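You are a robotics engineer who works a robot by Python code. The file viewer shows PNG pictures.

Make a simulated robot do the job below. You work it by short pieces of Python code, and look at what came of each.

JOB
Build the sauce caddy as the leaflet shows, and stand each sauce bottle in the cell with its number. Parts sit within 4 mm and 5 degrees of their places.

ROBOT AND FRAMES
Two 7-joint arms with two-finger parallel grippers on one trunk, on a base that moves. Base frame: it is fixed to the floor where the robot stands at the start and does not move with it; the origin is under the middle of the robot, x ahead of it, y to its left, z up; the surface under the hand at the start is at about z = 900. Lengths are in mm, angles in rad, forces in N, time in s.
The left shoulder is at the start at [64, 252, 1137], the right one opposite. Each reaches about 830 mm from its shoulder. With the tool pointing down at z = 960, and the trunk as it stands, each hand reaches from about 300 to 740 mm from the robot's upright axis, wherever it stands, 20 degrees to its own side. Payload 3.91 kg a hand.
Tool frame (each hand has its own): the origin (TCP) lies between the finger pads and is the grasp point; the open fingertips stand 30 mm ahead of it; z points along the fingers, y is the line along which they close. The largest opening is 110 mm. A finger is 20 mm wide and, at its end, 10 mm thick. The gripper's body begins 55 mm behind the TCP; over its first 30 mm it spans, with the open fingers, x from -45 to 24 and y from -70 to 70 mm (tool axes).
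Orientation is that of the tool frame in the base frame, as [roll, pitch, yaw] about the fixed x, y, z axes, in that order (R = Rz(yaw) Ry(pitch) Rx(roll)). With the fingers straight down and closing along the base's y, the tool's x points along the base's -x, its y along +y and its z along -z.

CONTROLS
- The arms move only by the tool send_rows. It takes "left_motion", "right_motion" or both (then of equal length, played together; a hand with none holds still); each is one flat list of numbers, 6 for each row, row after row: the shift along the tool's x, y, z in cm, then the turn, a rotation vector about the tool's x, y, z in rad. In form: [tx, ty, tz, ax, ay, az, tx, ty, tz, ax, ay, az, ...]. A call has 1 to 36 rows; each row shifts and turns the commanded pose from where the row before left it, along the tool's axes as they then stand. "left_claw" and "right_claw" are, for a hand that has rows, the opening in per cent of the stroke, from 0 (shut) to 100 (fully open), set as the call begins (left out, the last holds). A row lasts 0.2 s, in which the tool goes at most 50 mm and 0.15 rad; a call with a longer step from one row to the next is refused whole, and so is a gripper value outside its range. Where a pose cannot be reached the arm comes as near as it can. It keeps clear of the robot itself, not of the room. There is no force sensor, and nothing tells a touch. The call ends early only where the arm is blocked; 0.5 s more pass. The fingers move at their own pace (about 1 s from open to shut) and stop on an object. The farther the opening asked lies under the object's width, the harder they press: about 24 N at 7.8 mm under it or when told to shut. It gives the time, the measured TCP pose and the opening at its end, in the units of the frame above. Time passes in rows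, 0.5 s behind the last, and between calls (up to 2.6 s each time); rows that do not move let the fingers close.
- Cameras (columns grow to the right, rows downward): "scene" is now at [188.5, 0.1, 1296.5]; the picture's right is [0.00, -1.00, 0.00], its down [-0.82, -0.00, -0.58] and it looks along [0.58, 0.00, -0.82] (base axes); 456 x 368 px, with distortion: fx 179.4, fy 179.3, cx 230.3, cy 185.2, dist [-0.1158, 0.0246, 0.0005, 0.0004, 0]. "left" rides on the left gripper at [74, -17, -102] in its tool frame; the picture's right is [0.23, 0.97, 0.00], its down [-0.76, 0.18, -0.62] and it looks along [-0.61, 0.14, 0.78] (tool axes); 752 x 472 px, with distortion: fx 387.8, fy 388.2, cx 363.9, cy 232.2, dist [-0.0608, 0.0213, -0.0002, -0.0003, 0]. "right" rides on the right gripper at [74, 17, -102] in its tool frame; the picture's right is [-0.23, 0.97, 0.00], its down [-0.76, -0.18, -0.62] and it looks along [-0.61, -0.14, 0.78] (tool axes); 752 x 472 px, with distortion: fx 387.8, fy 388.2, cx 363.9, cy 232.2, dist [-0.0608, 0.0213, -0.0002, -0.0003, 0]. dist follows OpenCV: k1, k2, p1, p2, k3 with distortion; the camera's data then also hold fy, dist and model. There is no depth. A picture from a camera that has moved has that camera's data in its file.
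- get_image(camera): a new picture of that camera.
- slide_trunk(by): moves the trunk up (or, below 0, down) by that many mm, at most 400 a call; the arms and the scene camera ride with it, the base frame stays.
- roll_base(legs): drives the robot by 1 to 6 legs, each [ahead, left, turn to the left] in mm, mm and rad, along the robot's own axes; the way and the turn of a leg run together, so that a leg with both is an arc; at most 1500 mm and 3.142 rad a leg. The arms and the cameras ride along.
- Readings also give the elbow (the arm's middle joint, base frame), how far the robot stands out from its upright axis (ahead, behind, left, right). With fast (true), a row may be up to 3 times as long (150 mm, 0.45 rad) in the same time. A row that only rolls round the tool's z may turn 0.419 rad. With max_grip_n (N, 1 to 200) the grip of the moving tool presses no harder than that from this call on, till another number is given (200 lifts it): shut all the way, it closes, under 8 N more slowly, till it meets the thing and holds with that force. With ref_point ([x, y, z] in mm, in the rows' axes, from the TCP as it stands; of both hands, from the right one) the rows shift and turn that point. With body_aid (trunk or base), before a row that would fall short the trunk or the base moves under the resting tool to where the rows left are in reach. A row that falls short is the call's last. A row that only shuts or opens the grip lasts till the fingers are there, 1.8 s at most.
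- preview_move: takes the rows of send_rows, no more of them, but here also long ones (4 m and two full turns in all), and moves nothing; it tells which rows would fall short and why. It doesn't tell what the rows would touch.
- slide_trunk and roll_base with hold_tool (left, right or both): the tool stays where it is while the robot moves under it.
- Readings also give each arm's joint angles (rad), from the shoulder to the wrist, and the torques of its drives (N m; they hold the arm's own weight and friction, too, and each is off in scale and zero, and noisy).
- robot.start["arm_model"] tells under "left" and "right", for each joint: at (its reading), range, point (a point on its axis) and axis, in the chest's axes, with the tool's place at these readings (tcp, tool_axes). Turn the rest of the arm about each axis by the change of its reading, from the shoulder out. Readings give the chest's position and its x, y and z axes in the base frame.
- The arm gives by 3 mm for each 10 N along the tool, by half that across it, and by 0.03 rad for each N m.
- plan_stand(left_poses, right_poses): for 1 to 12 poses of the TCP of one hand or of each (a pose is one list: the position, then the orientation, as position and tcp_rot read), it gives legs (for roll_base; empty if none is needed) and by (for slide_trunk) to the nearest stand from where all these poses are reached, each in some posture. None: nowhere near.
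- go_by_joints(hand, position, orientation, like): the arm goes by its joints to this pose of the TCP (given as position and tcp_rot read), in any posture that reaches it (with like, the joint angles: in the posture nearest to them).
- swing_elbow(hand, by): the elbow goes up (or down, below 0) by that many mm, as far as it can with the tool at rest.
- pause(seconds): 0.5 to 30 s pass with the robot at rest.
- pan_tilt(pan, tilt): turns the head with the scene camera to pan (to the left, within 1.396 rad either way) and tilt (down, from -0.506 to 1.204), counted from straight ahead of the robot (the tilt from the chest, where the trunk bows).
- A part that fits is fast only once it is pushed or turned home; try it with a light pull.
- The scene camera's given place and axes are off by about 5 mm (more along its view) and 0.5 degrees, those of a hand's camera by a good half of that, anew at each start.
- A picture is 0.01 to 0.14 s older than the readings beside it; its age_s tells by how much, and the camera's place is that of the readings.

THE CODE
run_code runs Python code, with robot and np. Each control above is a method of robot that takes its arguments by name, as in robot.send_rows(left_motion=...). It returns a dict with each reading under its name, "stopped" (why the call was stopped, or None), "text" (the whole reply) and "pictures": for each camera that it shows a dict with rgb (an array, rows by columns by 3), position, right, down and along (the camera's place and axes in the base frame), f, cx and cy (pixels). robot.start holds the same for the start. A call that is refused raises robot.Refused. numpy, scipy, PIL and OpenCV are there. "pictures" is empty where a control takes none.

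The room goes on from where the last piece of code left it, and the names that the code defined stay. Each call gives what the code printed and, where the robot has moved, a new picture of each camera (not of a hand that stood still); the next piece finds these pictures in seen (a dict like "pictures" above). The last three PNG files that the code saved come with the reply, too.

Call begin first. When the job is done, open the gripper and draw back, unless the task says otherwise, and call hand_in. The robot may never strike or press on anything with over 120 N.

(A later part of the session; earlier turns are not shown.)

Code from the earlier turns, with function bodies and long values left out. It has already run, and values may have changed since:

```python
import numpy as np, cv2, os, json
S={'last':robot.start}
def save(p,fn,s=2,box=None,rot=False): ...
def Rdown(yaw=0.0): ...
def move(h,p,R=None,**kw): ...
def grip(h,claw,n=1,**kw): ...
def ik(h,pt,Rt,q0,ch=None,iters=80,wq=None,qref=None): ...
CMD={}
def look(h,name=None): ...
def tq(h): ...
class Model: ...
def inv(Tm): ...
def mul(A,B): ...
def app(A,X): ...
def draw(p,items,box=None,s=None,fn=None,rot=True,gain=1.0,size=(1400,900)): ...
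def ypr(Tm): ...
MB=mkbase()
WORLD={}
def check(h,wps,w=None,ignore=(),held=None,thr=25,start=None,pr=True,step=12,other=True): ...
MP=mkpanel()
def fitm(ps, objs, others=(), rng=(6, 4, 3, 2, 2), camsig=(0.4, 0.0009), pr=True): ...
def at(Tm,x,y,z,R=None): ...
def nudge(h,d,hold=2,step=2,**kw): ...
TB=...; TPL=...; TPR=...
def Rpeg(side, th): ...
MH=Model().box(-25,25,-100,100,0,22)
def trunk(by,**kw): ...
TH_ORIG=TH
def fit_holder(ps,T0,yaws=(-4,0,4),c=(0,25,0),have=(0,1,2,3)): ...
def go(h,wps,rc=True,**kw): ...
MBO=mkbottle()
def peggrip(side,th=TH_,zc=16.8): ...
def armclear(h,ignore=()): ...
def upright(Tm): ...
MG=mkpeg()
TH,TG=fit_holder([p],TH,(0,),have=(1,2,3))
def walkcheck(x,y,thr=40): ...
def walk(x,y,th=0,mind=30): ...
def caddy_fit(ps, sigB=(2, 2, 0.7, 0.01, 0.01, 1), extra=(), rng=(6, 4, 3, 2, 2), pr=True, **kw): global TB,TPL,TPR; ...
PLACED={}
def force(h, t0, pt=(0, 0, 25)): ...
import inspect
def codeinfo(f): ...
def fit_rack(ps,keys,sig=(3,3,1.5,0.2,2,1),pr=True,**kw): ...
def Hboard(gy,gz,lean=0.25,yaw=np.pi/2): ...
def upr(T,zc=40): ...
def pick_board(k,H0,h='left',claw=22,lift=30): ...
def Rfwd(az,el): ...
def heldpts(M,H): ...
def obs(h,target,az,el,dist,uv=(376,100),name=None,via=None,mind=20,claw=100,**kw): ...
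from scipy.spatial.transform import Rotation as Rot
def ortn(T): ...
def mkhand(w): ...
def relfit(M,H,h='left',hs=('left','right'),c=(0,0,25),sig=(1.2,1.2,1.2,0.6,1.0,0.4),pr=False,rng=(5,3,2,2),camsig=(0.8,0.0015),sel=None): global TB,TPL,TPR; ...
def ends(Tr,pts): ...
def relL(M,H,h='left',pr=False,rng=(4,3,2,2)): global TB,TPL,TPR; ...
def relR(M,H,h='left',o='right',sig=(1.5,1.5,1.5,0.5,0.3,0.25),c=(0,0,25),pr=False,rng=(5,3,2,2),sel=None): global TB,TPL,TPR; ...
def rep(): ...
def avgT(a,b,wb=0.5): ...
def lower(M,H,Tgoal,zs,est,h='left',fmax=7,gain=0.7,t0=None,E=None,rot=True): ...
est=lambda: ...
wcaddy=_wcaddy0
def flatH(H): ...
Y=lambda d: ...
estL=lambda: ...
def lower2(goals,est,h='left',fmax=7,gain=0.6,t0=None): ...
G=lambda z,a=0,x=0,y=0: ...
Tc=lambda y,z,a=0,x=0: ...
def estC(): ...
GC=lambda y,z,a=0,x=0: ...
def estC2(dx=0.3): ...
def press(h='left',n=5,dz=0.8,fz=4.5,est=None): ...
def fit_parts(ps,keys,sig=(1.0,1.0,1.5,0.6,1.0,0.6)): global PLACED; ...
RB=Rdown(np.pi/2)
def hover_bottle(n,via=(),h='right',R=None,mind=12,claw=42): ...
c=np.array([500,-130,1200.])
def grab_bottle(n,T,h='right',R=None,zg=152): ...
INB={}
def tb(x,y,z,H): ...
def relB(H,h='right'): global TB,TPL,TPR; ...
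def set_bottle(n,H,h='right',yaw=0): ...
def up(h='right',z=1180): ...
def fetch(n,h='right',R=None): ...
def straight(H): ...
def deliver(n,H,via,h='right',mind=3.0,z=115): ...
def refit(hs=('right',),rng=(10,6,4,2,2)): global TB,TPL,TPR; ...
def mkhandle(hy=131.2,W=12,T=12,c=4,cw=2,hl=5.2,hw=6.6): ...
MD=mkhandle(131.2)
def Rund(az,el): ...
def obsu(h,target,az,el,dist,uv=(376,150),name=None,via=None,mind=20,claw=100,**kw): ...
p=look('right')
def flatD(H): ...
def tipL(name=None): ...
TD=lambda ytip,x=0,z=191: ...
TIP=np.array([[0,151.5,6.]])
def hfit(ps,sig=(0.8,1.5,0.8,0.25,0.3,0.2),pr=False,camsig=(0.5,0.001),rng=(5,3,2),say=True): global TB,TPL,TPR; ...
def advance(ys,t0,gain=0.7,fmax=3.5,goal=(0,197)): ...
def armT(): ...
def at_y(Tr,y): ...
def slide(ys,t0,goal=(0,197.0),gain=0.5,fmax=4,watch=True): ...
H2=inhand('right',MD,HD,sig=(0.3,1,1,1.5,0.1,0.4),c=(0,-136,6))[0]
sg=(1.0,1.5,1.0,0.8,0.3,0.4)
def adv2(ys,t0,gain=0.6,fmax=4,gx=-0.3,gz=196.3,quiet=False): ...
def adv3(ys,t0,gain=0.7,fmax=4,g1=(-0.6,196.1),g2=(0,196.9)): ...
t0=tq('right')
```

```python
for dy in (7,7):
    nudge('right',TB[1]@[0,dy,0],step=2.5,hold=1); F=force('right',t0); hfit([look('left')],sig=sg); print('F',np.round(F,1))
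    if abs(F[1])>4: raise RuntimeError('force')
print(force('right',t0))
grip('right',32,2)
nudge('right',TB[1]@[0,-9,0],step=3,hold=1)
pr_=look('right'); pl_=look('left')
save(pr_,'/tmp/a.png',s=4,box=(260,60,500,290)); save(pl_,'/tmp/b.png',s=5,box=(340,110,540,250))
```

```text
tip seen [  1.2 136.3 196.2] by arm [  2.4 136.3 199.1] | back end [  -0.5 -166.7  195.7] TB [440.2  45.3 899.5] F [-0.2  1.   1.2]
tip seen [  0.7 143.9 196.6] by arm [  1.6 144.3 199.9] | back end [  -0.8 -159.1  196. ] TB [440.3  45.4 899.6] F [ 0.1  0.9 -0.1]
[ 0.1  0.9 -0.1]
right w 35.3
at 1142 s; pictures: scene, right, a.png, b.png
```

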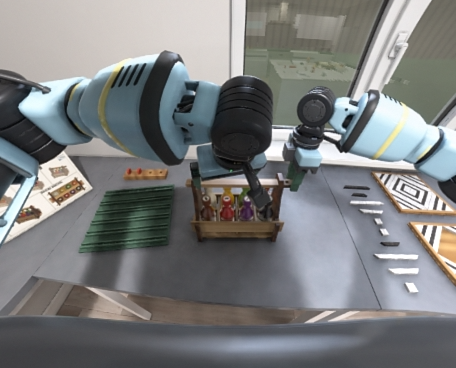

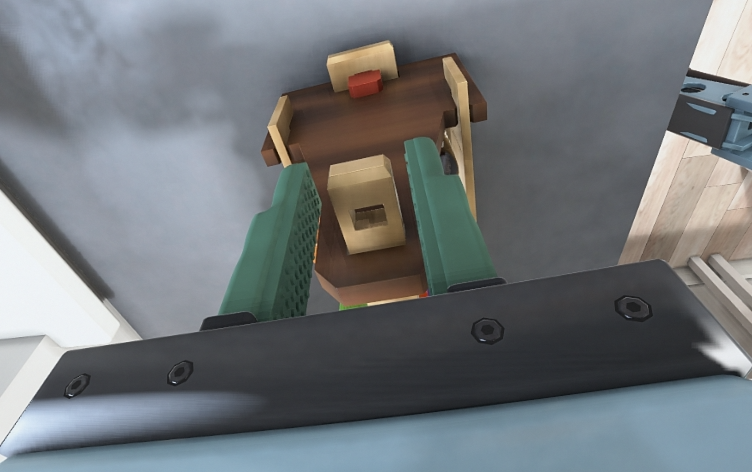

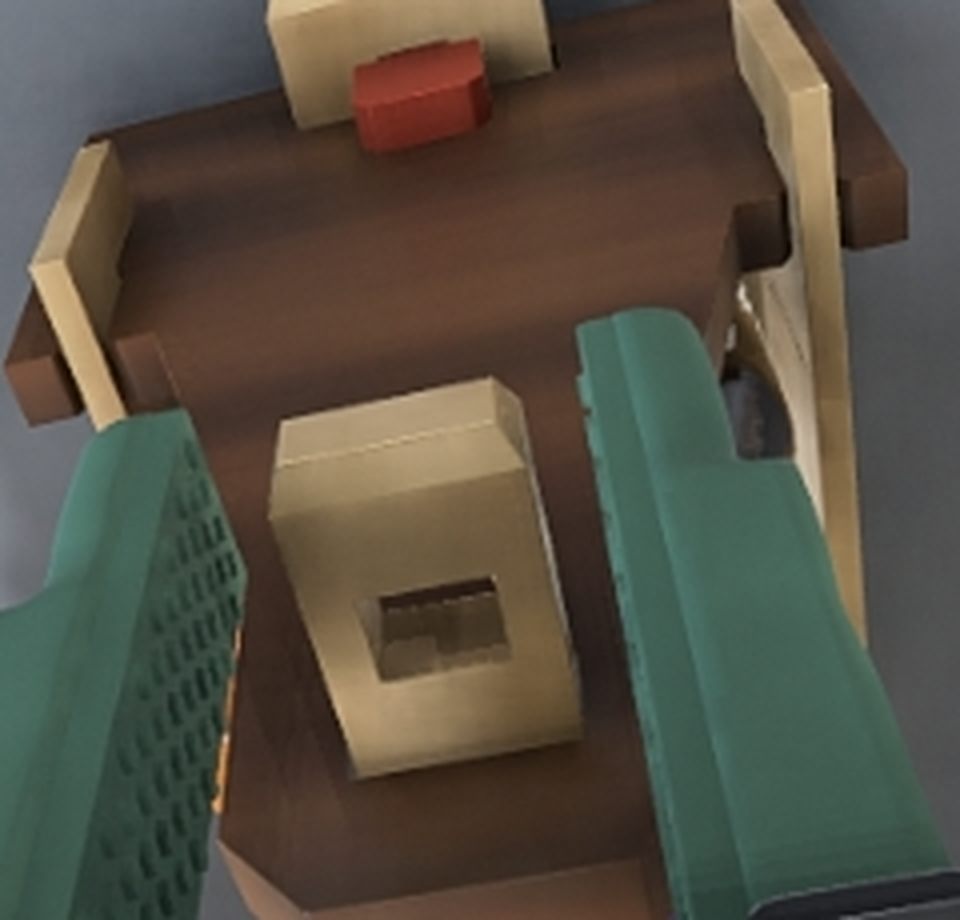

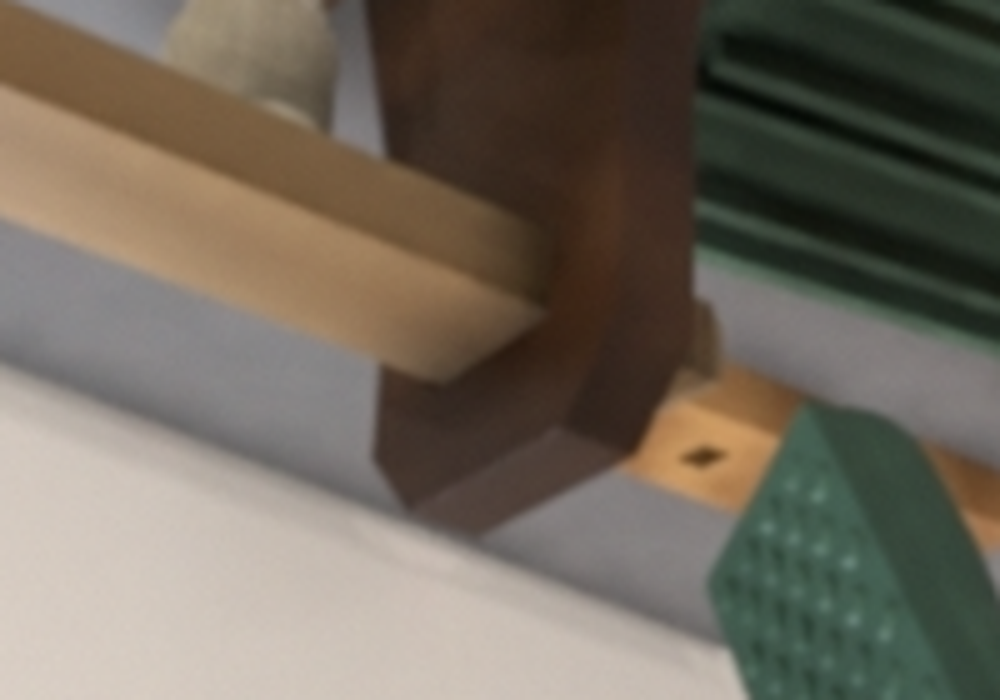

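```python
pl_=obsu('left',at(TB,0,135,203)[0],-90,85,190,(376,170),'hendL',via=[((400,150,1195),Rund(-40,72))])
def merged(items):
    M=Model()
    for m,T in items:
        for a,b in m.E: M.E.append((app(T,np.array([a]))[0],app(T,np.array([b]))[0]))
        for f in m.F: M.F.append([app(T,np.array(l,float)) for l in f])
    return M
I0=(np.zeros(3),np.eye(3))
MLOW=merged([(MB,I0)]+[PLACED[k] for k in PLACED if k!='handle'])
PLr=mul(inv(TB),TPL); PRr=mul(inv(TB),TPR); print(ypr(PLr),ypr(PRr))
HY=[-7.5]
def topfit(ps,pr=False,extra=(),say=True,others=()):
    global TB
    oth=[(MBO,mul(TB,T)) for T in INB.values()]+list(others)
    objs=[dict(M=MLOW,T=TB,sig=(1.5,1.5,0.7,0.01,0.01,0.3)),
          dict(M=MP,T=mul(TB,PLr),sig=(0.7,0.7,0.5,1.0,0.1,0.3),c=(0,0,20)),
          dict(M=MP,T=mul(TB,PRr),sig=(0.7,0.7,0.5,1.0,0.1,0.3),c=(0,0,20)),
          dict(M=MD,T=at(TB,0,HY[0],190.5),sig=(0.8,3,0.7,0.1,0.3,0.2),c=(0,0,6))]+list(extra)
    r=fitm(ps,objs,others=oth,rng=(7,5,3,2,2),camsig=(0.6,0.001),pr=pr)
    TB=ortn(r[0]); Ti=inv(TB); topfit.r=r; topfit.ps=fitm.ps; topfit.oth=oth
    Hd=mul(Ti,r[3]); HY[0]=Hd[0][1]
    L=mul(Ti,r[1]); R=mul(Ti,r[2])
    f=lambda T,s:max(s*app(T,np.array([[0,6,203.],[0,-6,203.]]))[:,1])*s
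    topfit.yl,topfit.yr=f(L,1),f(R,-1)
    if say: print('handle',ypr(Hd),'| outer faces at the handle: L %.1f R %.1f'%(topfit.yl,topfit.yr),'| hole inner edges: L %.1f R %.1f'%(HY[0]+126,HY[0]-126))
    return r
def topdraw(i,box,fn,s=4,extra=()):
    r=topfit.r; draw(topfit.ps[i],[(MLOW,r[0]),(MP,r[1]),(MP,r[2]),(MD,r[3])]+list(extra)+topfit.oth,box=box,s=s,fn=fn,rot=False)
pr_=look('right')
r=topfit([pl_,pr_],pr=True)
topdraw(0,(240,20,520,280),'/tmp/a.png',3.5); topdraw(1,(250,30,510,300),'/tmp/b.png',3.5)
```

```text
left at [ 429.   197.3 1165.2] err [ 0.  -0.3 -0. ] aerr(deg) [-0.   0.  -0.6] w 110.0 elb [269.4, 466.2, 1294.6]
p [  0.05 119.69  -0.03] rpy(deg) [ 0.05 -0.13  0.11] p [   0.53 -119.25    0.15] rpy(deg) [ 0.07 -0.1  -0.2 ]
 obj 0 [(0, 218, 0.32), (1, 105, 0.24)] d [-0.3   0.3   0.83 -0.   -0.   -0.13] sd [0.32 0.37 0.36 0.01 0.01 0.12]
 obj 1 [(0, 168, 0.38)] d [ 0.17  0.06 -0.46 -0.13 -0.   -0.15] sd [0.35 0.43 0.41 0.23 0.09 0.25]
 obj 2 [(0, 26, 0.29), (1, 129, 0.19)] d [-0.66 -0.78 -0.47 -2.92 -0.   -0.19] sd [0.34 0.39 0.34 0.16 0.09 0.18]
 obj 3 [(0, 43, 0.44), (1, 77, 0.18)] d [-0.64  2.13 -0.38  0.03  0.04 -0.4 ] sd [0.33 0.36 0.36 0.1  0.29 0.13]
 cams [[0.0, 0.9, 0.0], [0.8, -0.5, 1.0]]
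handle p [ -0.33  -5.68 189.28] rpy(deg) [ 0.02  0.02 -0.15] | outer faces at the handle: L 125.5 R -121.2 | hole inner edges: L 120.3 R -131.7
at 1146 s; pictures: scene, left, a.png, b.png
```

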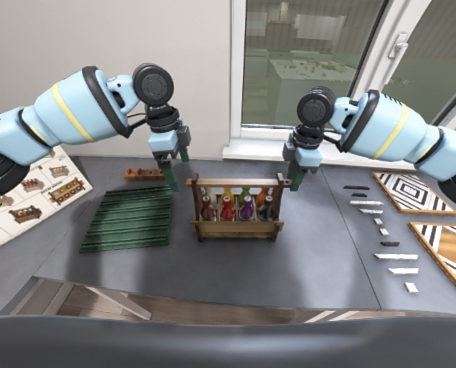

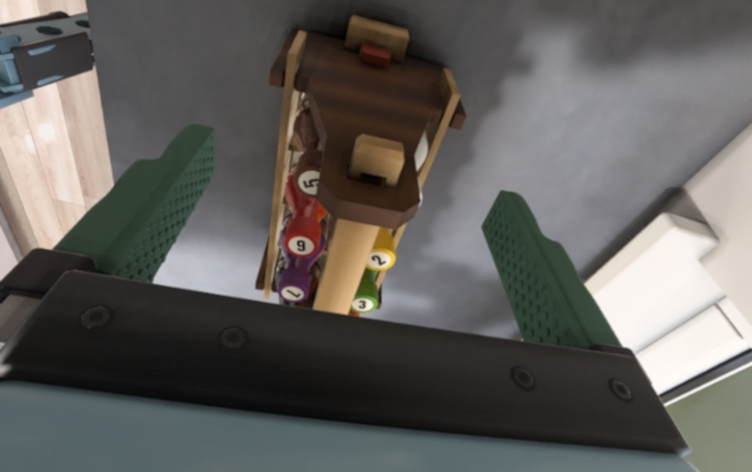

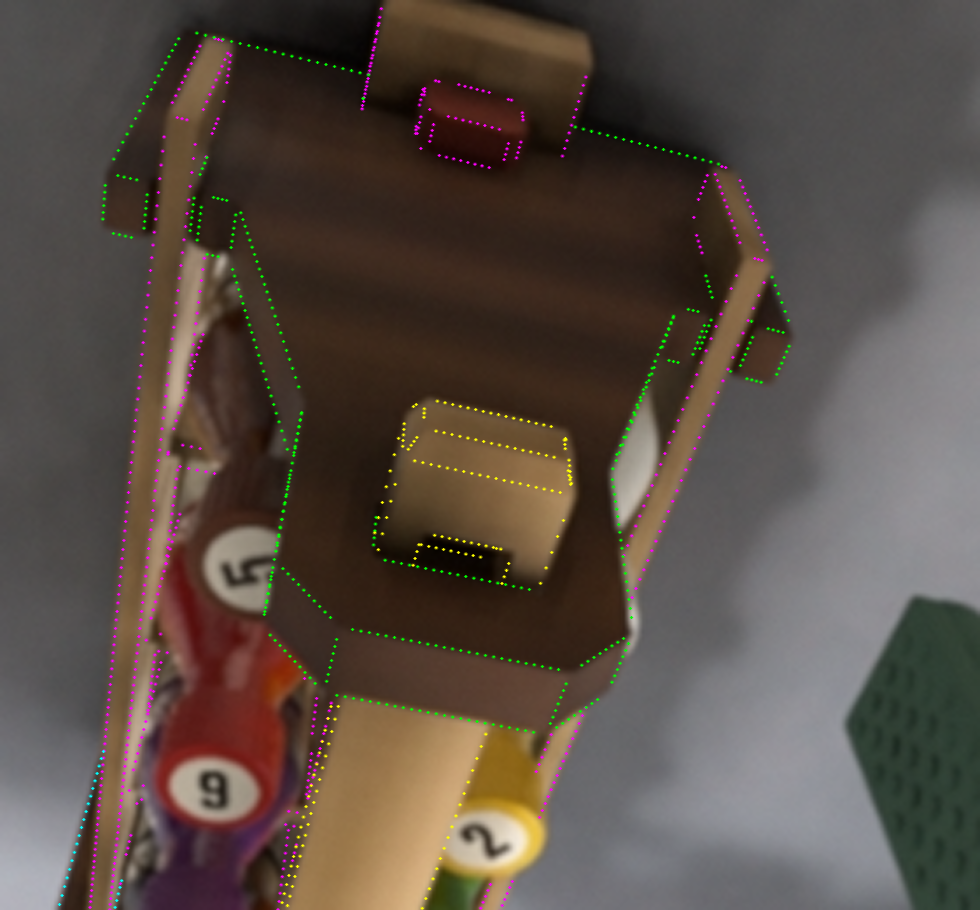

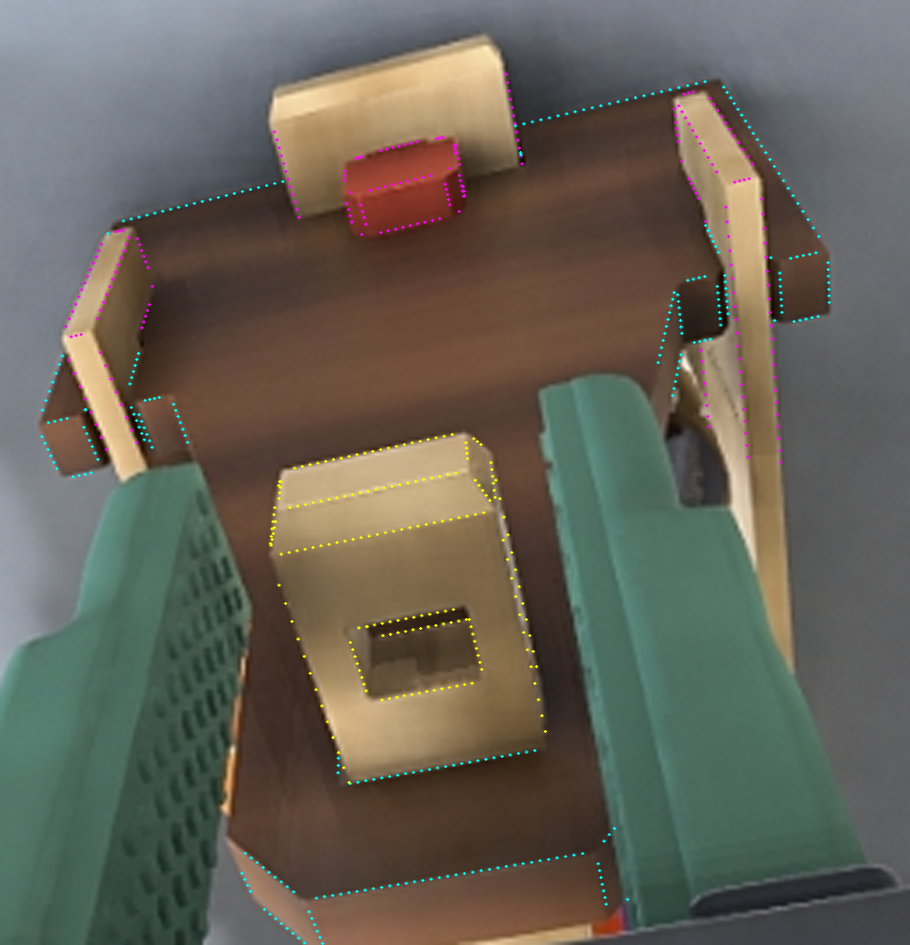

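```python
def handle_in_tool():
    p=look('right'); T0=at(TB,0,HY[0],190.3)
    T=fitm([p],[dict(M=MD,T=T0,sig=(1.5,2,1.5,0.2,0.3,0.3),c=(0,-136,6),sel=lambda X:X[:,1]<-121)],others=[(MP,topfit.r[2])],camsig=(0.02,0.0002),rng=(6,4,3,2),pr=False)[0]
    H=ortn(mul(inv(p['tool']),T)); g=app(inv(H),np.zeros((1,3)))[0]
    print('TCP in the handle frame',np.round(g,2),ypr(H)); return H,g
H,g=handle_in_tool()
for i in range(3):
    if abs(g[0])<0.35: break
    nudge('right',[-g[0]*0.8,0,0],hold=2); H,g=handle_in_tool()
t0=tq('right')
grip('right',0,2); print('F',force('right',t0))
H,g=handle_in_tool()
t0=tq('right')
nudge('right',TB[1]@[0,-HY[0]+1.5,0],step=1.5,hold=2); print('F',force('right',t0))
HY[0]=1.0
r=topfit([look('left'),look('right')])
```

```text
TCP in the handle frame [  -0.03 -145.51   31.99] p [-144.72    0.78   35.39] rpy(deg) [178.66  -0.08 -90.3 ]
right w 23.3
F [ 0.9 -0.1 -1.4]
TCP in the handle frame [  -0.14 -145.74   31.58] p [-144.96    0.69   34.98] rpy(deg) [178.66  -0.05 -90.32]
F [0.  0.4 0.3]
handle p [ -0.22   1.07 189.5 ] rpy(deg) [ 0.01  0.   -0.21] | outer faces at the handle: L 125.8 R -122.1 | hole inner edges: L 127.1 R -124.9
at 1149 s; pictures: scene, right
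```

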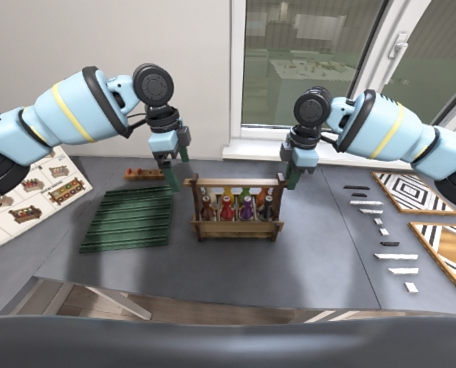

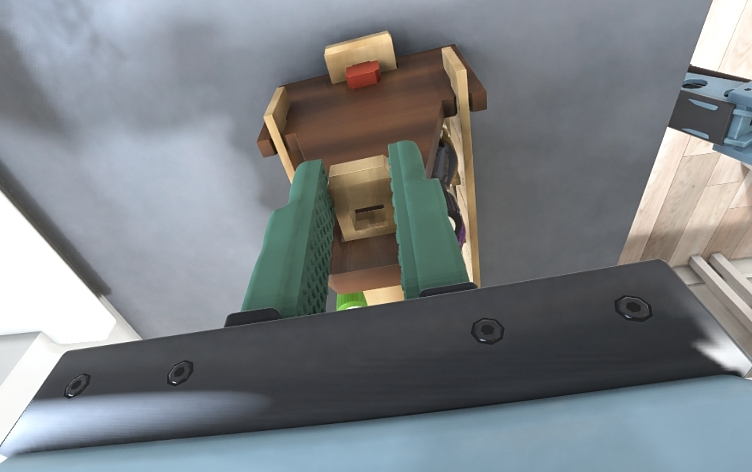

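```python
t0=tq('right')
for d in ([0,0,0.5],[0,-1.0,0],[0,0,0.4],[0,0,-0.4]):
    nudge('right',TB[1]@np.array(d,float),hold=2); print(d,'F',force('right',t0),end=' ')
    HY[0]+=d[1]; r=topfit([look('left'),look('right')])
topdraw(1,(250,30,510,300),'/tmp/b.png',3.5)
```

```text
[0, 0, 0.5] F [-0.4 -0.7 -1.4] handle p [ -0.18   1.15 189.5 ] rpy(deg) [ 0.01  0.01 -0.2 ] | outer faces at the handle: L 126.1 R -122.3 | hole inner edges: L 127.2 R -124.8
[0, -1.0, 0] F [ 0.1 -0.7 -0.2] handle p [ -0.26  -0.12 189.8 ] rpy(deg) [ 0.01  0.01 -0.15] | outer faces at the handle: L 126.0 R -122.7 | hole inner edges: L 125.9 R -126.1
[0, 0, 0.4] F [ 0.1 -0.3 -0.1] handle p [ -0.28  -0.24 189.89] rpy(deg) [ 0.01  0.01 -0.16] | outer faces at the handle: L 125.9 R -122.7 | hole inner edges: L 125.8 R -126.2
[0, 0, -0.4] F [-0.5 -0.2 -0.5] handle p [ -0.25  -0.19 189.8 ] rpy(deg) [ 0.01  0.01 -0.16] | outer faces at the handle: L 126.0 R -122.7 | hole inner edges: L 125.8 R -126.2
at 1152 s; pictures: scene, b.png
```

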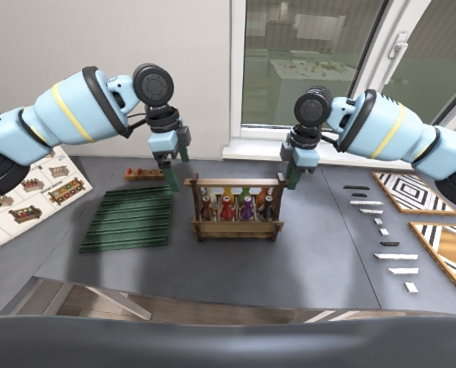

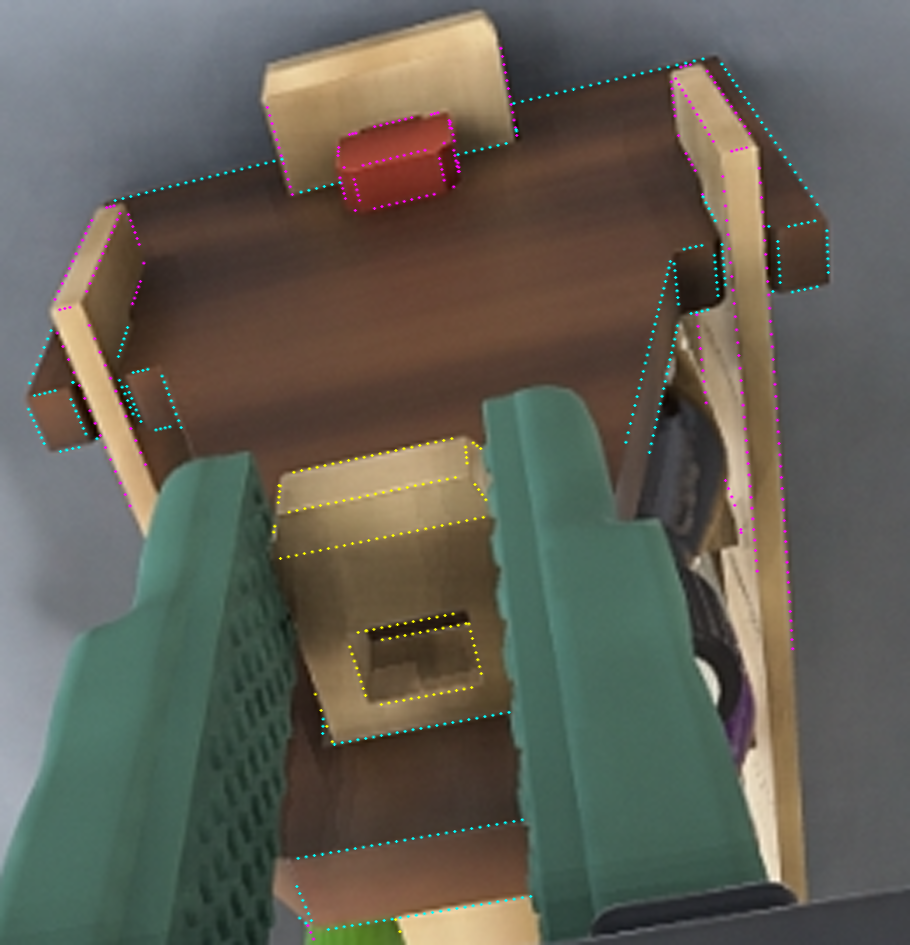

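```python
for d in ([0,-2,0],[0,-2,0],[0,2,0],[0,2,0]):
    nudge('right',TB[1]@np.array(d,float),hold=2,step=1); print(d,'F',force('right',t0),end=' ')
    HY[0]+=d[1]; r=topfit([look('left'),look('right')])
```

```text
[0, -2, 0] F [ 0.1 -0.6 -0.2] handle p [ -0.19  -2.84 189.46] rpy(deg) [ 0.01  0.01 -0.17] | outer faces at the handle: L 126.2 R -122.4 | hole inner edges: L 123.2 R -128.8
[0, -2, 0] F [-0.2 -0.1  0.3] handle p [ -0.17  -4.16 189.61] rpy(deg) [ 0.01  0.01 -0.14] | outer faces at the handle: L 126.2 R -122.6 | hole inner edges: L 121.8 R -130.2
[0, 2, 0] F [-0.3 -0.4 -2.1] handle p [ -0.15  -1.9  189.98] rpy(deg) [ 0.01  0.01 -0.15] | outer faces at the handle: L 126.3 R -122.8 | hole inner edges: L 124.1 R -127.9
[0, 2, 0] F [-0.2 -0.5 -0.4] handle p [ -0.12   0.84 189.75] rpy(deg) [ 0.01  0.01 -0.16] | outer faces at the handle: L 126.3 R -122.7 | hole inner edges: L 126.8 R -125.2
at 1156 s; pictures: scene
```

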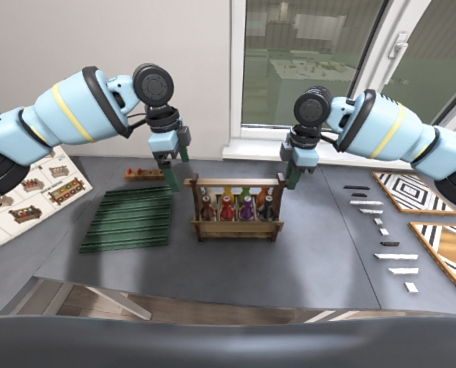

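```python
t0=tq('right')
for d in ([0,0,-1.3],[0,-1.5,0],[0,-1.5,0],[0,0,1.3],[0,2.2,0]):
    nudge('right',TB[1]@np.array(d,float),hold=2,step=1); print(d,'F',force('right',t0),end=' ')
    HY[0]+=d[1]; r=topfit([look('left'),look('right')])
```

```text
[0, 0, -1.3] F [0.7 0.5 0.8] handle p [ -0.12   0.35 189.66] rpy(deg) [ 0.01  0.   -0.18] | outer faces at the handle: L 125.7 R -122.9 | hole inner edges: L 126.3 R -125.7
[0, -1.5, 0] F [0.7 0.5 3.1] handle p [ -0.15  -0.17 189.32] rpy(deg) [ 0.01  0.01 -0.16] | outer faces at the handle: L 125.7 R -123.4 | hole inner edges: L 125.8 R -126.2
[0, -1.5, 0] F [-0.2  0.3  0.5] handle p [ -0.22  -1.95 189.66] rpy(deg) [ 0.01  0.   -0.14] | outer faces at the handle: L 124.4 R -125.3 | hole inner edges: L 124.0 R -128.0
[0, 0, 1.3] F [ 0.1 -0.3  0.5] handle p [ -0.25  -1.7  189.89] rpy(deg) [ 0.    0.01 -0.14] | outer faces at the handle: L 124.6 R -125.3 | hole inner edges: L 124.3 R -127.7
[0, 2.2, 0] F [0.1 0.  0.3] handle p [ -0.21  -0.75 189.89] rpy(deg) [ 0.    0.01 -0.14] | outer faces at the handle: L 125.2 R -124.6 | hole inner edges: L 125.3 R -126.7
at 1160 s; pictures: scene
```

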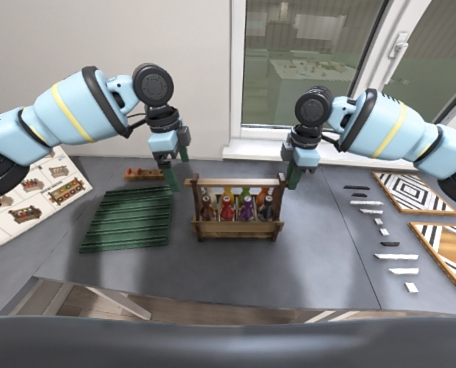

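```python
nudge('right',TB[1]@[0,0.9,0],hold=2); HY[0]+=0.9
r=topfit([look('left'),look('right')])
grip('right',36,2)
p0,R0=CMD['right']
go('right',[(p0+[0,-8,40],RB)],mind=2,step=10,hold=1,quiet=True)
pl_,pr_=look('left'),look('right')
r=topfit([pl_,pr_])
topdraw(0,(300,100,450,240),'/tmp/a.png',6); topdraw(1,(290,70,440,220),'/tmp/b.png',6)
```

```text
handle p [ -0.17  -0.17 190.  ] rpy(deg) [ 0.01  0.   -0.17] | outer faces at the handle: L 125.3 R -124.2 | hole inner edges: L 125.8 R -126.2
right w 39.5
  near right ('finger', 'PR_4') (10.2, [439.0, -101.0, 1133.0])
handle p [ -0.18  -0.29 189.63] rpy(deg) [ 0.01 -0.   -0.16] | outer faces at the handle: L 125.4 R -123.8 | hole inner edges: L 125.7 R -126.3
at 1163 s; pictures: scene, right, a.png, b.png
```

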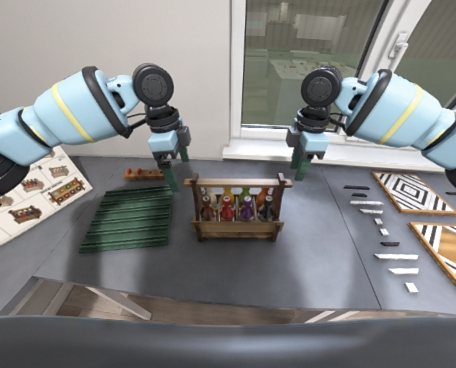

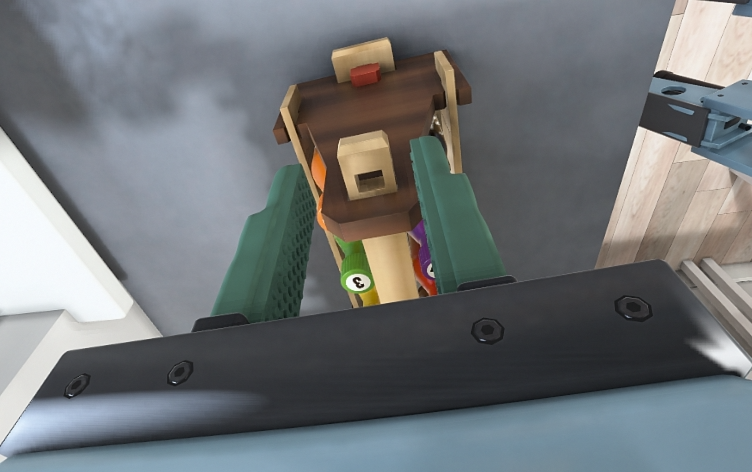

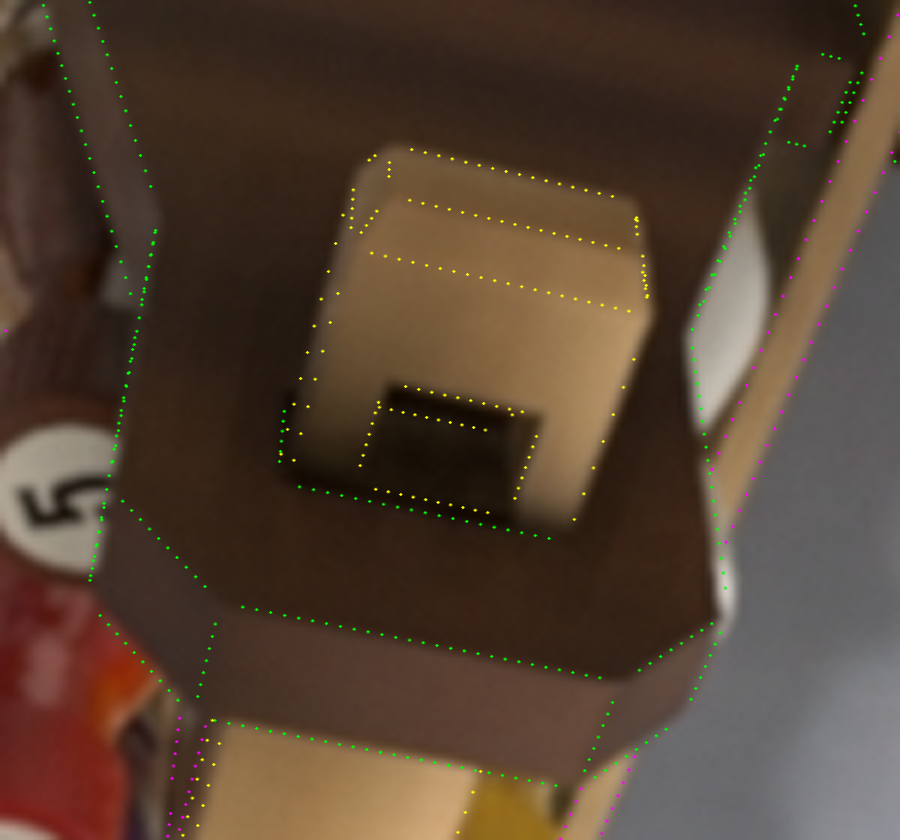

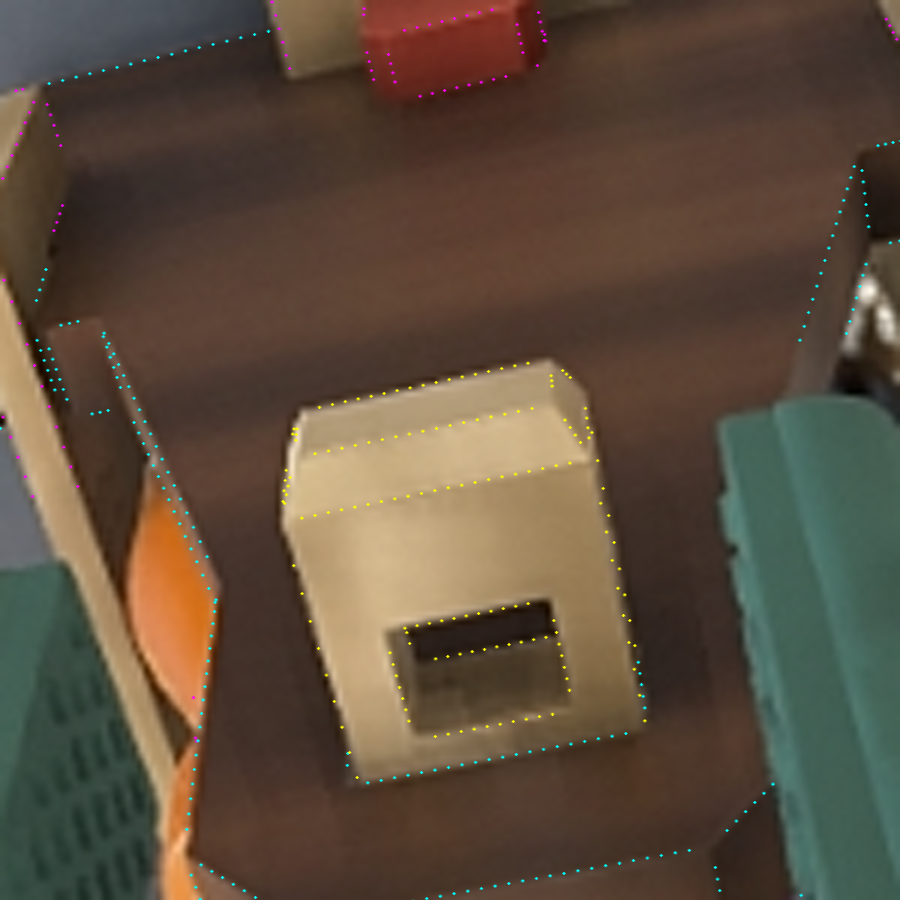

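```python
PLACED['handle']=(MD,(np.array([0,HY[0],190.0]),np.eye(3))); TPL=mul(TB,PLr); TPR=mul(TB,PRr); wcaddy()
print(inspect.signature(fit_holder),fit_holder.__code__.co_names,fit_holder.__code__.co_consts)
print(ypr(peggrip(1)),ypr(peggrip(-1)),[ypr(t) for t in TG],ypr(TH),ypr(TH_ORIG))
c=np.array([440,-170,1200.])
go('right',[(c,RB),(c,Rdown(0)),(c,Rdown(-np.pi/2)),(c+[0,0,30],Rpeg(-1,0.8))],mind=8)
c=np.array([430,260,1200.])
go('left',[(c,Rdown(-np.pi/2)),(c,Rdown(0)),(c,Rdown(np.pi/2)),(c+[0,0,10],Rpeg(1,0.8))],mind=8)
print(S['last']['left_joint angles'],S['last']['right_joint angles'])
print(walkcheck(69,395))
```

```text
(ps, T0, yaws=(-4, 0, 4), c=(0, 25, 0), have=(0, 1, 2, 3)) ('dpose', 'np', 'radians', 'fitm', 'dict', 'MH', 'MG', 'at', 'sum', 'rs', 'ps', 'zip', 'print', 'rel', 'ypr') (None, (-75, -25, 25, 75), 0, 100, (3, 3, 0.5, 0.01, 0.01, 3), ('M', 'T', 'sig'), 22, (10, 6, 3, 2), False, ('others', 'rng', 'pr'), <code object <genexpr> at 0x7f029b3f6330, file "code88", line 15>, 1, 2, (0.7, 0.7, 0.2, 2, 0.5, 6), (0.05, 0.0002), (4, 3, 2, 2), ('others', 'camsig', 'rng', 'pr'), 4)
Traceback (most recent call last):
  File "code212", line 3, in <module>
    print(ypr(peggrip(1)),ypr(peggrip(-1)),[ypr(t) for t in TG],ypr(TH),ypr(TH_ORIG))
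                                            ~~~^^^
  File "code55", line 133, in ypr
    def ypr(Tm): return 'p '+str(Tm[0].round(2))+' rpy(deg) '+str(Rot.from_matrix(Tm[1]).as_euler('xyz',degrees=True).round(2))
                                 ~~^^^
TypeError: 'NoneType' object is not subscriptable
at 1163 s; pictures: none, as the robot has not moved
```

```python
print(ypr(peggrip(1)),ypr(peggrip(-1)),[ypr(t) for t in TG if t is not None],ypr(TH),ypr(TH_ORIG),sep='\n')
c=np.array([440,-170,1200.])
go('right',[(c,RB),(c,Rdown(0)),(c,Rdown(-np.pi/2)),(c+[0,0,30],Rpeg(-1,0.8))],mind=8)
c=np.array([430,260,1200.])
go('left',[(c,Rdown(-np.pi/2)),(c,Rdown(0)),(c,Rdown(np.pi/2)),(c+[0,0,10],Rpeg(1,0.8))],mind=8)
print(S['last']['left_joint angles'],S['last']['right_joint angles'])
print(walkcheck(69,395))
```

```text
p [ 0.   25.19 30.53] rpy(deg) [180.   -45.84 -90.  ]
p [  0.   -25.19  30.53] rpy(deg) [180.   -45.84  90.  ]
['p [701.58 484.23 922.22] rpy(deg) [ 0.4   0.   -1.33]', 'p [700.91 534.86 922.21] rpy(deg) [-0.    0.    0.95]']
p [702.15 459.87 900.21] rpy(deg) [-0.    0.    0.95]
p [788.61 460.67 899.52] rpy(deg) [ 0.  -0.   7.6]
right at [ 440.3 -170.5 1229.5] err [ 0.3 -0.5 -0.5] aerr(deg) [ 0.1 -0.  -0.3] w 39.5 elb [176.5, -444.3, 1273.6]
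left at [ 430.4  260.  1210.9] err [0.4 0.  0.9] aerr(deg) [-0.  -0.1 -0.2] w 110.0 elb [189.6, 573.9, 1275.0]
[1.838, 0.949, -1.415, 1.663, 2.243, -1.255, 2.267] [1.859, 0.983, -1.393, 1.553, 2.286, -1.372, 2.183]
40
at 1182 s; pictures: scene, right, left
```

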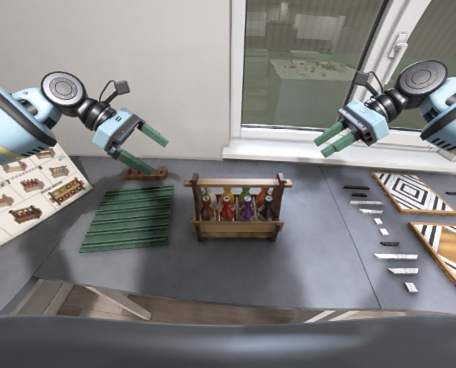

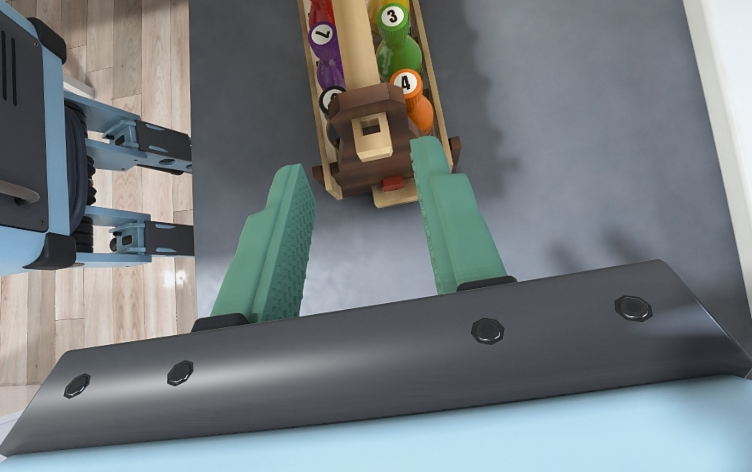

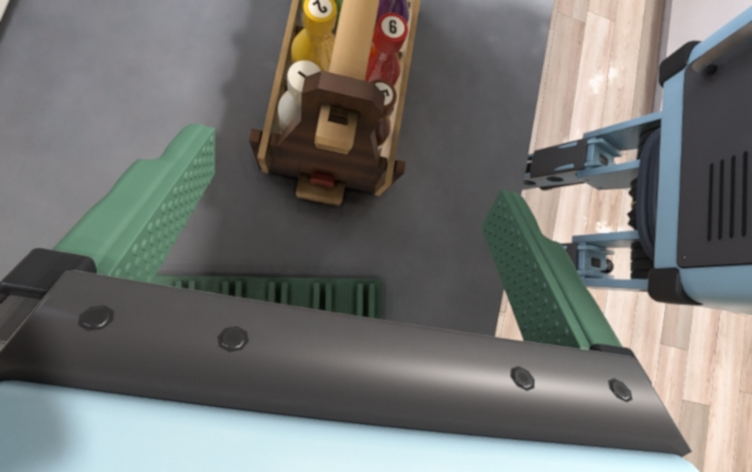

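```python
walk(68,395)
trunk(-110,hold_tool='both')
print(S['last']['chest position'],S['last']['left_elbow'],S['last']['right_elbow'])
for h,i,s in (('left',3,1),('right',2,-1)):
    Tg=upright(TG[i]); Tp=mul(Tg,peggrip(s)); q=np.array(S['last'][h+'_joint angles'])
    for dz in (0,60):
        r=ik(h,Tp[0]+[0,0,dz],Tp[1],q); print(h,np.round(Tp[0]),np.round(r[0],2),round(r[1],3))
armclear('left');armclear('right')
```

```text
robot [64.4, 397.4, -0.003] chest [61.7, 395.9, 1252.6]
chest [116.3, 394.4, 1135.1] [0.8849, -0.0034, -0.4657] [-392.0, 122.0]
[116.3, 394.4, 1135.1] [343.8, 899.0, 1187.6] [334.9, -116.3, 1190.0]
left [700. 560. 953.] [ 1.88  0.64 -1.38  1.17  2.13 -1.22  1.98] 0.0
left [700. 560. 953.] [ 1.97  0.65 -1.36  1.18  2.14 -1.29  2.05] 0.0
right [701. 459. 953.] [ 1.93  0.15 -1.45  0.97  2.01 -1.02  2.23] 0.0
right [701. 459. 953.] [ 2.02  0.15 -1.43  0.98  2.04 -1.09  2.29] 0.0
left arm clearance [(56, 'fore2', 'leaflet'), (121, 'fore', 'leaflet'), (131, 'upper', 'leaflet')]
right arm clearance [(51, 'fore2', 'PR_4'), (74, 'fore2', 'in_handle'), (93, 'fore2', 'PR_3')]
at 1189 s; pictures: scene, right, left
```

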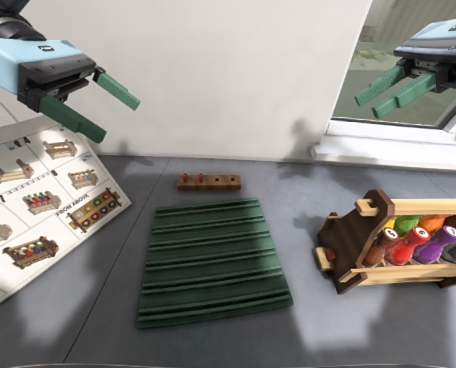

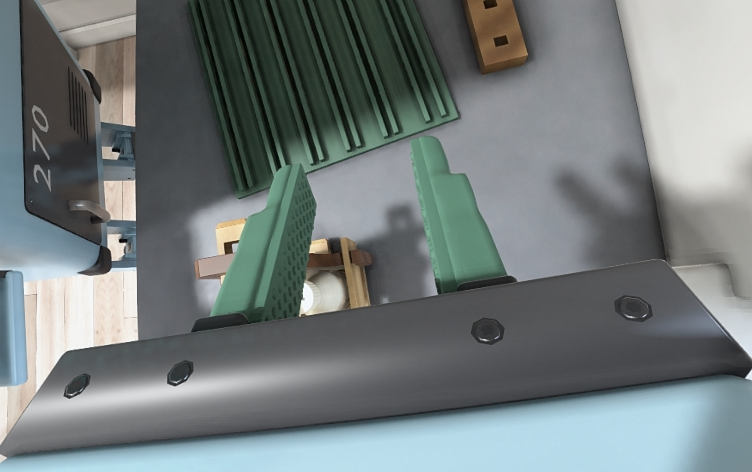

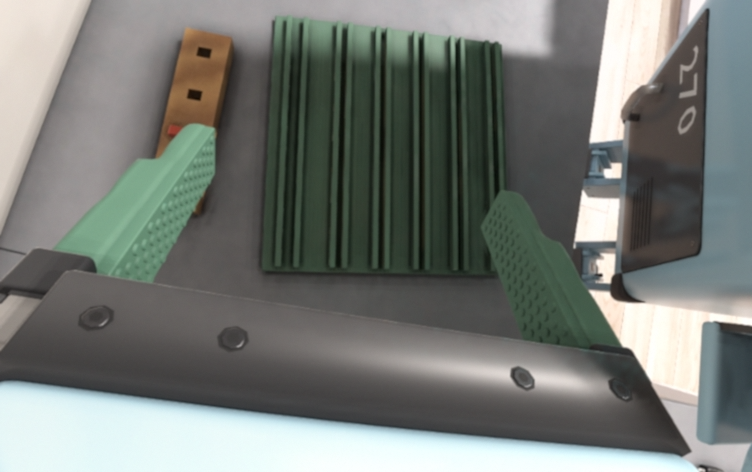

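```python
Tp=mul(upright(TG[2]),peggrip(-1))
check('right',[(np.array([660,400,1150.]),Tp[1]),(Tp[0]+[0,0,60],Tp[1]),Tp],thr=70,ignore=['peg2','holder','table','peg3','rack'])
Tp=mul(upright(TG[3]),peggrip(1))
go('left',[(np.array([650,590,1120.]),Tp[1]),(Tp[0]+[0,25,45],Tp[1])],claw=36,mind=10,hold=1)
armclear('left')
p=look('left')
def fitpeg(p,T0,Th0):
    r=fitm([p],[dict(M=MH,T=Th0,sig=(3,3,0.7,0.01,0.01,2))]+[dict(M=MG,T=T0,sig=(3,3,0.7,1,0.5,3),c=(0,0,0))],camsig=(0.02,0.0002),rng=(8,5,3,2),pr=True)
    return r
r=fitpeg(p,TG[3],TH)
draw(fitm.ps[0],[(MH,r[0]),(MG,r[1])],box=(260,0,480,230),s=4,fn='/tmp/a.png',rot=False)
print(ypr(r[0]),ypr(r[1]))
```

```text
near right ('fore2', 'in_handle') (-41.3, [701.0, 459.0, 965.0])
  near right ('fore2', 'bot1') (-31.7, [701.0, 459.0, 953.0])
  near right ('fore2', 'PL_3') (-20.6, [701.0, 459.0, 953.0])
  near right ('fore2', 'PL_4') (-19.7, [701.0, 459.0, 953.0])
  near right ('fore2', 'bot2') (-14.2, [701.0, 459.0, 953.0])
  near right ('fore2', 'PL_2') (-9.2, [701.0, 459.0, 953.0])
  near left ('fore', 'leaflet') (-5.6, [700.0, 585.0, 998.0])
  near left ('fore2', 'leaflet') (10.9, [700.0, 585.0, 998.0])
  near left ('wrist', 'leaflet') (16.7, [700.0, 585.0, 998.0])
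Traceback (most recent call last):
  File "code215", line 4, in <module>
    go('left',[(np.array([650,590,1120.]),Tp[1]),(Tp[0]+[0,25,45],Tp[1])],claw=36,mind=10,hold=1)
    ~~^^^^^^^^^^^^^^^^^^^^^^^^^^^^^^^^^^^^^^^^^^^^^^^^^^^^^^^^^^^^^^^^^^^^^^^^^^^^^^^^^^^^^^^^^^^
  File "code89", line 7, in go
    r=_go(h,wps,**kw)
  File "code58", line 61, in go
    if d<mind: raise RuntimeError('too near: %s'%d)
               ^^^^^^^^^^^^^^^^^^^^^^^^^^^^^^^^^^^^
RuntimeError: too near: -5.6
at 1189 s; pictures: none, as the robot has not moved
```

```python
print(WORLD['leaflet'])
RL_=Rdown(-np.pi/2)
def vgrip(side,depth=15,over=0.2):
    # tool pose in the peg frame; the fingers' inner edge is flush with the peg's inner face
    return (np.array([0,side*(10-4.45-over),22-depth+30.]),RL_)
q=np.array(S['last']['left_joint angles']); q[6]-=np.pi
for i,s in ((3,-1),(2,1)):
    Tp=mul(upright(TG[i]),vgrip(s))
    for dz in (0,60,150):
        r=ik('left',Tp[0]+[0,0,dz],Tp[1],q); print(i,np.round(Tp[0]),np.round(r[0],2),round(r[1],3))
c=np.array([560,560,1130.])
Tp=mul(upright(TG[3]),vgrip(-1))
wps=[(c,Rdown(np.pi/2)),(c,Rdown(0)),(c,RL_),(np.array([690,535,1040.]),Tp[1]),Tp]
check('left',wps,w=40,thr=70,ignore=['peg3','holder','table','rack'])
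```

```text
('b', array([ 479.26841555,  863.28516968, 1034.34022483]), array([150., 210.,   4.]), array([[ 0.27562971, -0.83676022, -0.47313909],
       [ 0.41749624,  0.54756446, -0.72516898],
       [ 0.86586671,  0.00234433,  0.50026928]]))
3 [701. 530. 959.] [ 2.14  0.32 -1.66  1.09  1.67 -1.55 -0.79] 0.0
3 [701. 530. 959.] [ 2.23  0.31 -1.63  1.05  1.72 -1.65 -0.8 ] 0.0
3 [701. 530. 959.] [ 2.36  0.24 -1.59  0.89  1.77 -1.8  -0.87] 0.0
2 [702. 490. 959.] [ 2.15  0.22 -1.67  1.02  1.69 -1.55 -0.8 ] 0.0
2 [702. 490. 959.] [ 2.23  0.2  -1.64  0.97  1.73 -1.64 -0.82] 0.0
2 [702. 490. 959.] [ 2.36  0.13 -1.6   0.8   1.79 -1.79 -0.9 ] 0.0
  near left ('finger', 'peg2') (32.0, [701.0, 530.0, 959.0])
  near left ('fore2', 'leaflet') (59.3, [544.0, 583.0, 1205.0])
  near left ('body', 'peg2') (69.3, [701.0, 530.0, 959.0])
at 1189 s; pictures: none, as the robot has not moved
```

```python
import inspect
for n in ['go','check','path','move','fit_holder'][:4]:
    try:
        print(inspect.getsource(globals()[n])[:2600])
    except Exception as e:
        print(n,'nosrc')
print(S['last']['text'][:1500])
ps=look('scene');pl=look('left');pr_=look('right')
save(ps,'a.png',2);save(pl,'b.png',1);save(pr_,'c.png',1)
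```

```text
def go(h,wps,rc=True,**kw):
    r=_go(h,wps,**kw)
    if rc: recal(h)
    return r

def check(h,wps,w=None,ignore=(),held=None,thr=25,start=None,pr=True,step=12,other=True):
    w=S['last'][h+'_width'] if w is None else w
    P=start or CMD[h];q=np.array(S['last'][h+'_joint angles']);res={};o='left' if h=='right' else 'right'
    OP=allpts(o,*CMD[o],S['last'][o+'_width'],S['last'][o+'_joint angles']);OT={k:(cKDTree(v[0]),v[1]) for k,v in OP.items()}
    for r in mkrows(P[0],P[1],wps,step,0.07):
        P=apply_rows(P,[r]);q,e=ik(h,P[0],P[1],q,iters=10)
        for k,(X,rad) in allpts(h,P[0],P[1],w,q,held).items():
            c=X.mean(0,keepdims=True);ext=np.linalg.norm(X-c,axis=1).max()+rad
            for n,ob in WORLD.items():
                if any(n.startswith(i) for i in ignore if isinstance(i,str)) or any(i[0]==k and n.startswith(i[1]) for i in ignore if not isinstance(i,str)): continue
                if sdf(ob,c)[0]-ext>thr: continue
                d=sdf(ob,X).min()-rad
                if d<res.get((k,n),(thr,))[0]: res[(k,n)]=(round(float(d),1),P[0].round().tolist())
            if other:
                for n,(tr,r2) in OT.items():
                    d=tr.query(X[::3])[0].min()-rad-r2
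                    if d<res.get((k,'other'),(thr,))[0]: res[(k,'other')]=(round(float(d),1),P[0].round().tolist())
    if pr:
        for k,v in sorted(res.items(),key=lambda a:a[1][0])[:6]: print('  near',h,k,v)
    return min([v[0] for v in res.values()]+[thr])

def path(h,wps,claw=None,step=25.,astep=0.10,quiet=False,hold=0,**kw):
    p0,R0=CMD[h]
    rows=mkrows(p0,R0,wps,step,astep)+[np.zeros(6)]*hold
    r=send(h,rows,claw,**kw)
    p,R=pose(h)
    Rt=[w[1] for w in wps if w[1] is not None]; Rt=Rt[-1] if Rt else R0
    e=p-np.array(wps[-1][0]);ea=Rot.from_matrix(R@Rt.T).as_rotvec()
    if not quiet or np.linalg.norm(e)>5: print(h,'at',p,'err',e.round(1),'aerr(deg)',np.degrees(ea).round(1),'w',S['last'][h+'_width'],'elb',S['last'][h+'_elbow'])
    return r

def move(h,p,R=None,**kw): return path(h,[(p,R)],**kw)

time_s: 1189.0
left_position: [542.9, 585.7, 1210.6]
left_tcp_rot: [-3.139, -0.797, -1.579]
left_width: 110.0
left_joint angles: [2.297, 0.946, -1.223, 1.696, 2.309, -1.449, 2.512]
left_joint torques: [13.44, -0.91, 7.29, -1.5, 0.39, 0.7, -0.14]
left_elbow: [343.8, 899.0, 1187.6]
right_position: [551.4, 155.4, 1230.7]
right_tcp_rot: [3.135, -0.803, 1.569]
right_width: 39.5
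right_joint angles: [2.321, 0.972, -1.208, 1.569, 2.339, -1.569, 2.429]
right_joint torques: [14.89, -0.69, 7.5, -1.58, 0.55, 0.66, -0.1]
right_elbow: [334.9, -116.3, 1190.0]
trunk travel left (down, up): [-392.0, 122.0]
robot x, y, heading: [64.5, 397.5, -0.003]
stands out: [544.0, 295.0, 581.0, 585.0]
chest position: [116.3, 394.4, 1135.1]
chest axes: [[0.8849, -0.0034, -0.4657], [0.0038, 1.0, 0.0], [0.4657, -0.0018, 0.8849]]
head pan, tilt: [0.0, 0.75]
at 1189 s; pictures: a.png, b.png, c.png
```

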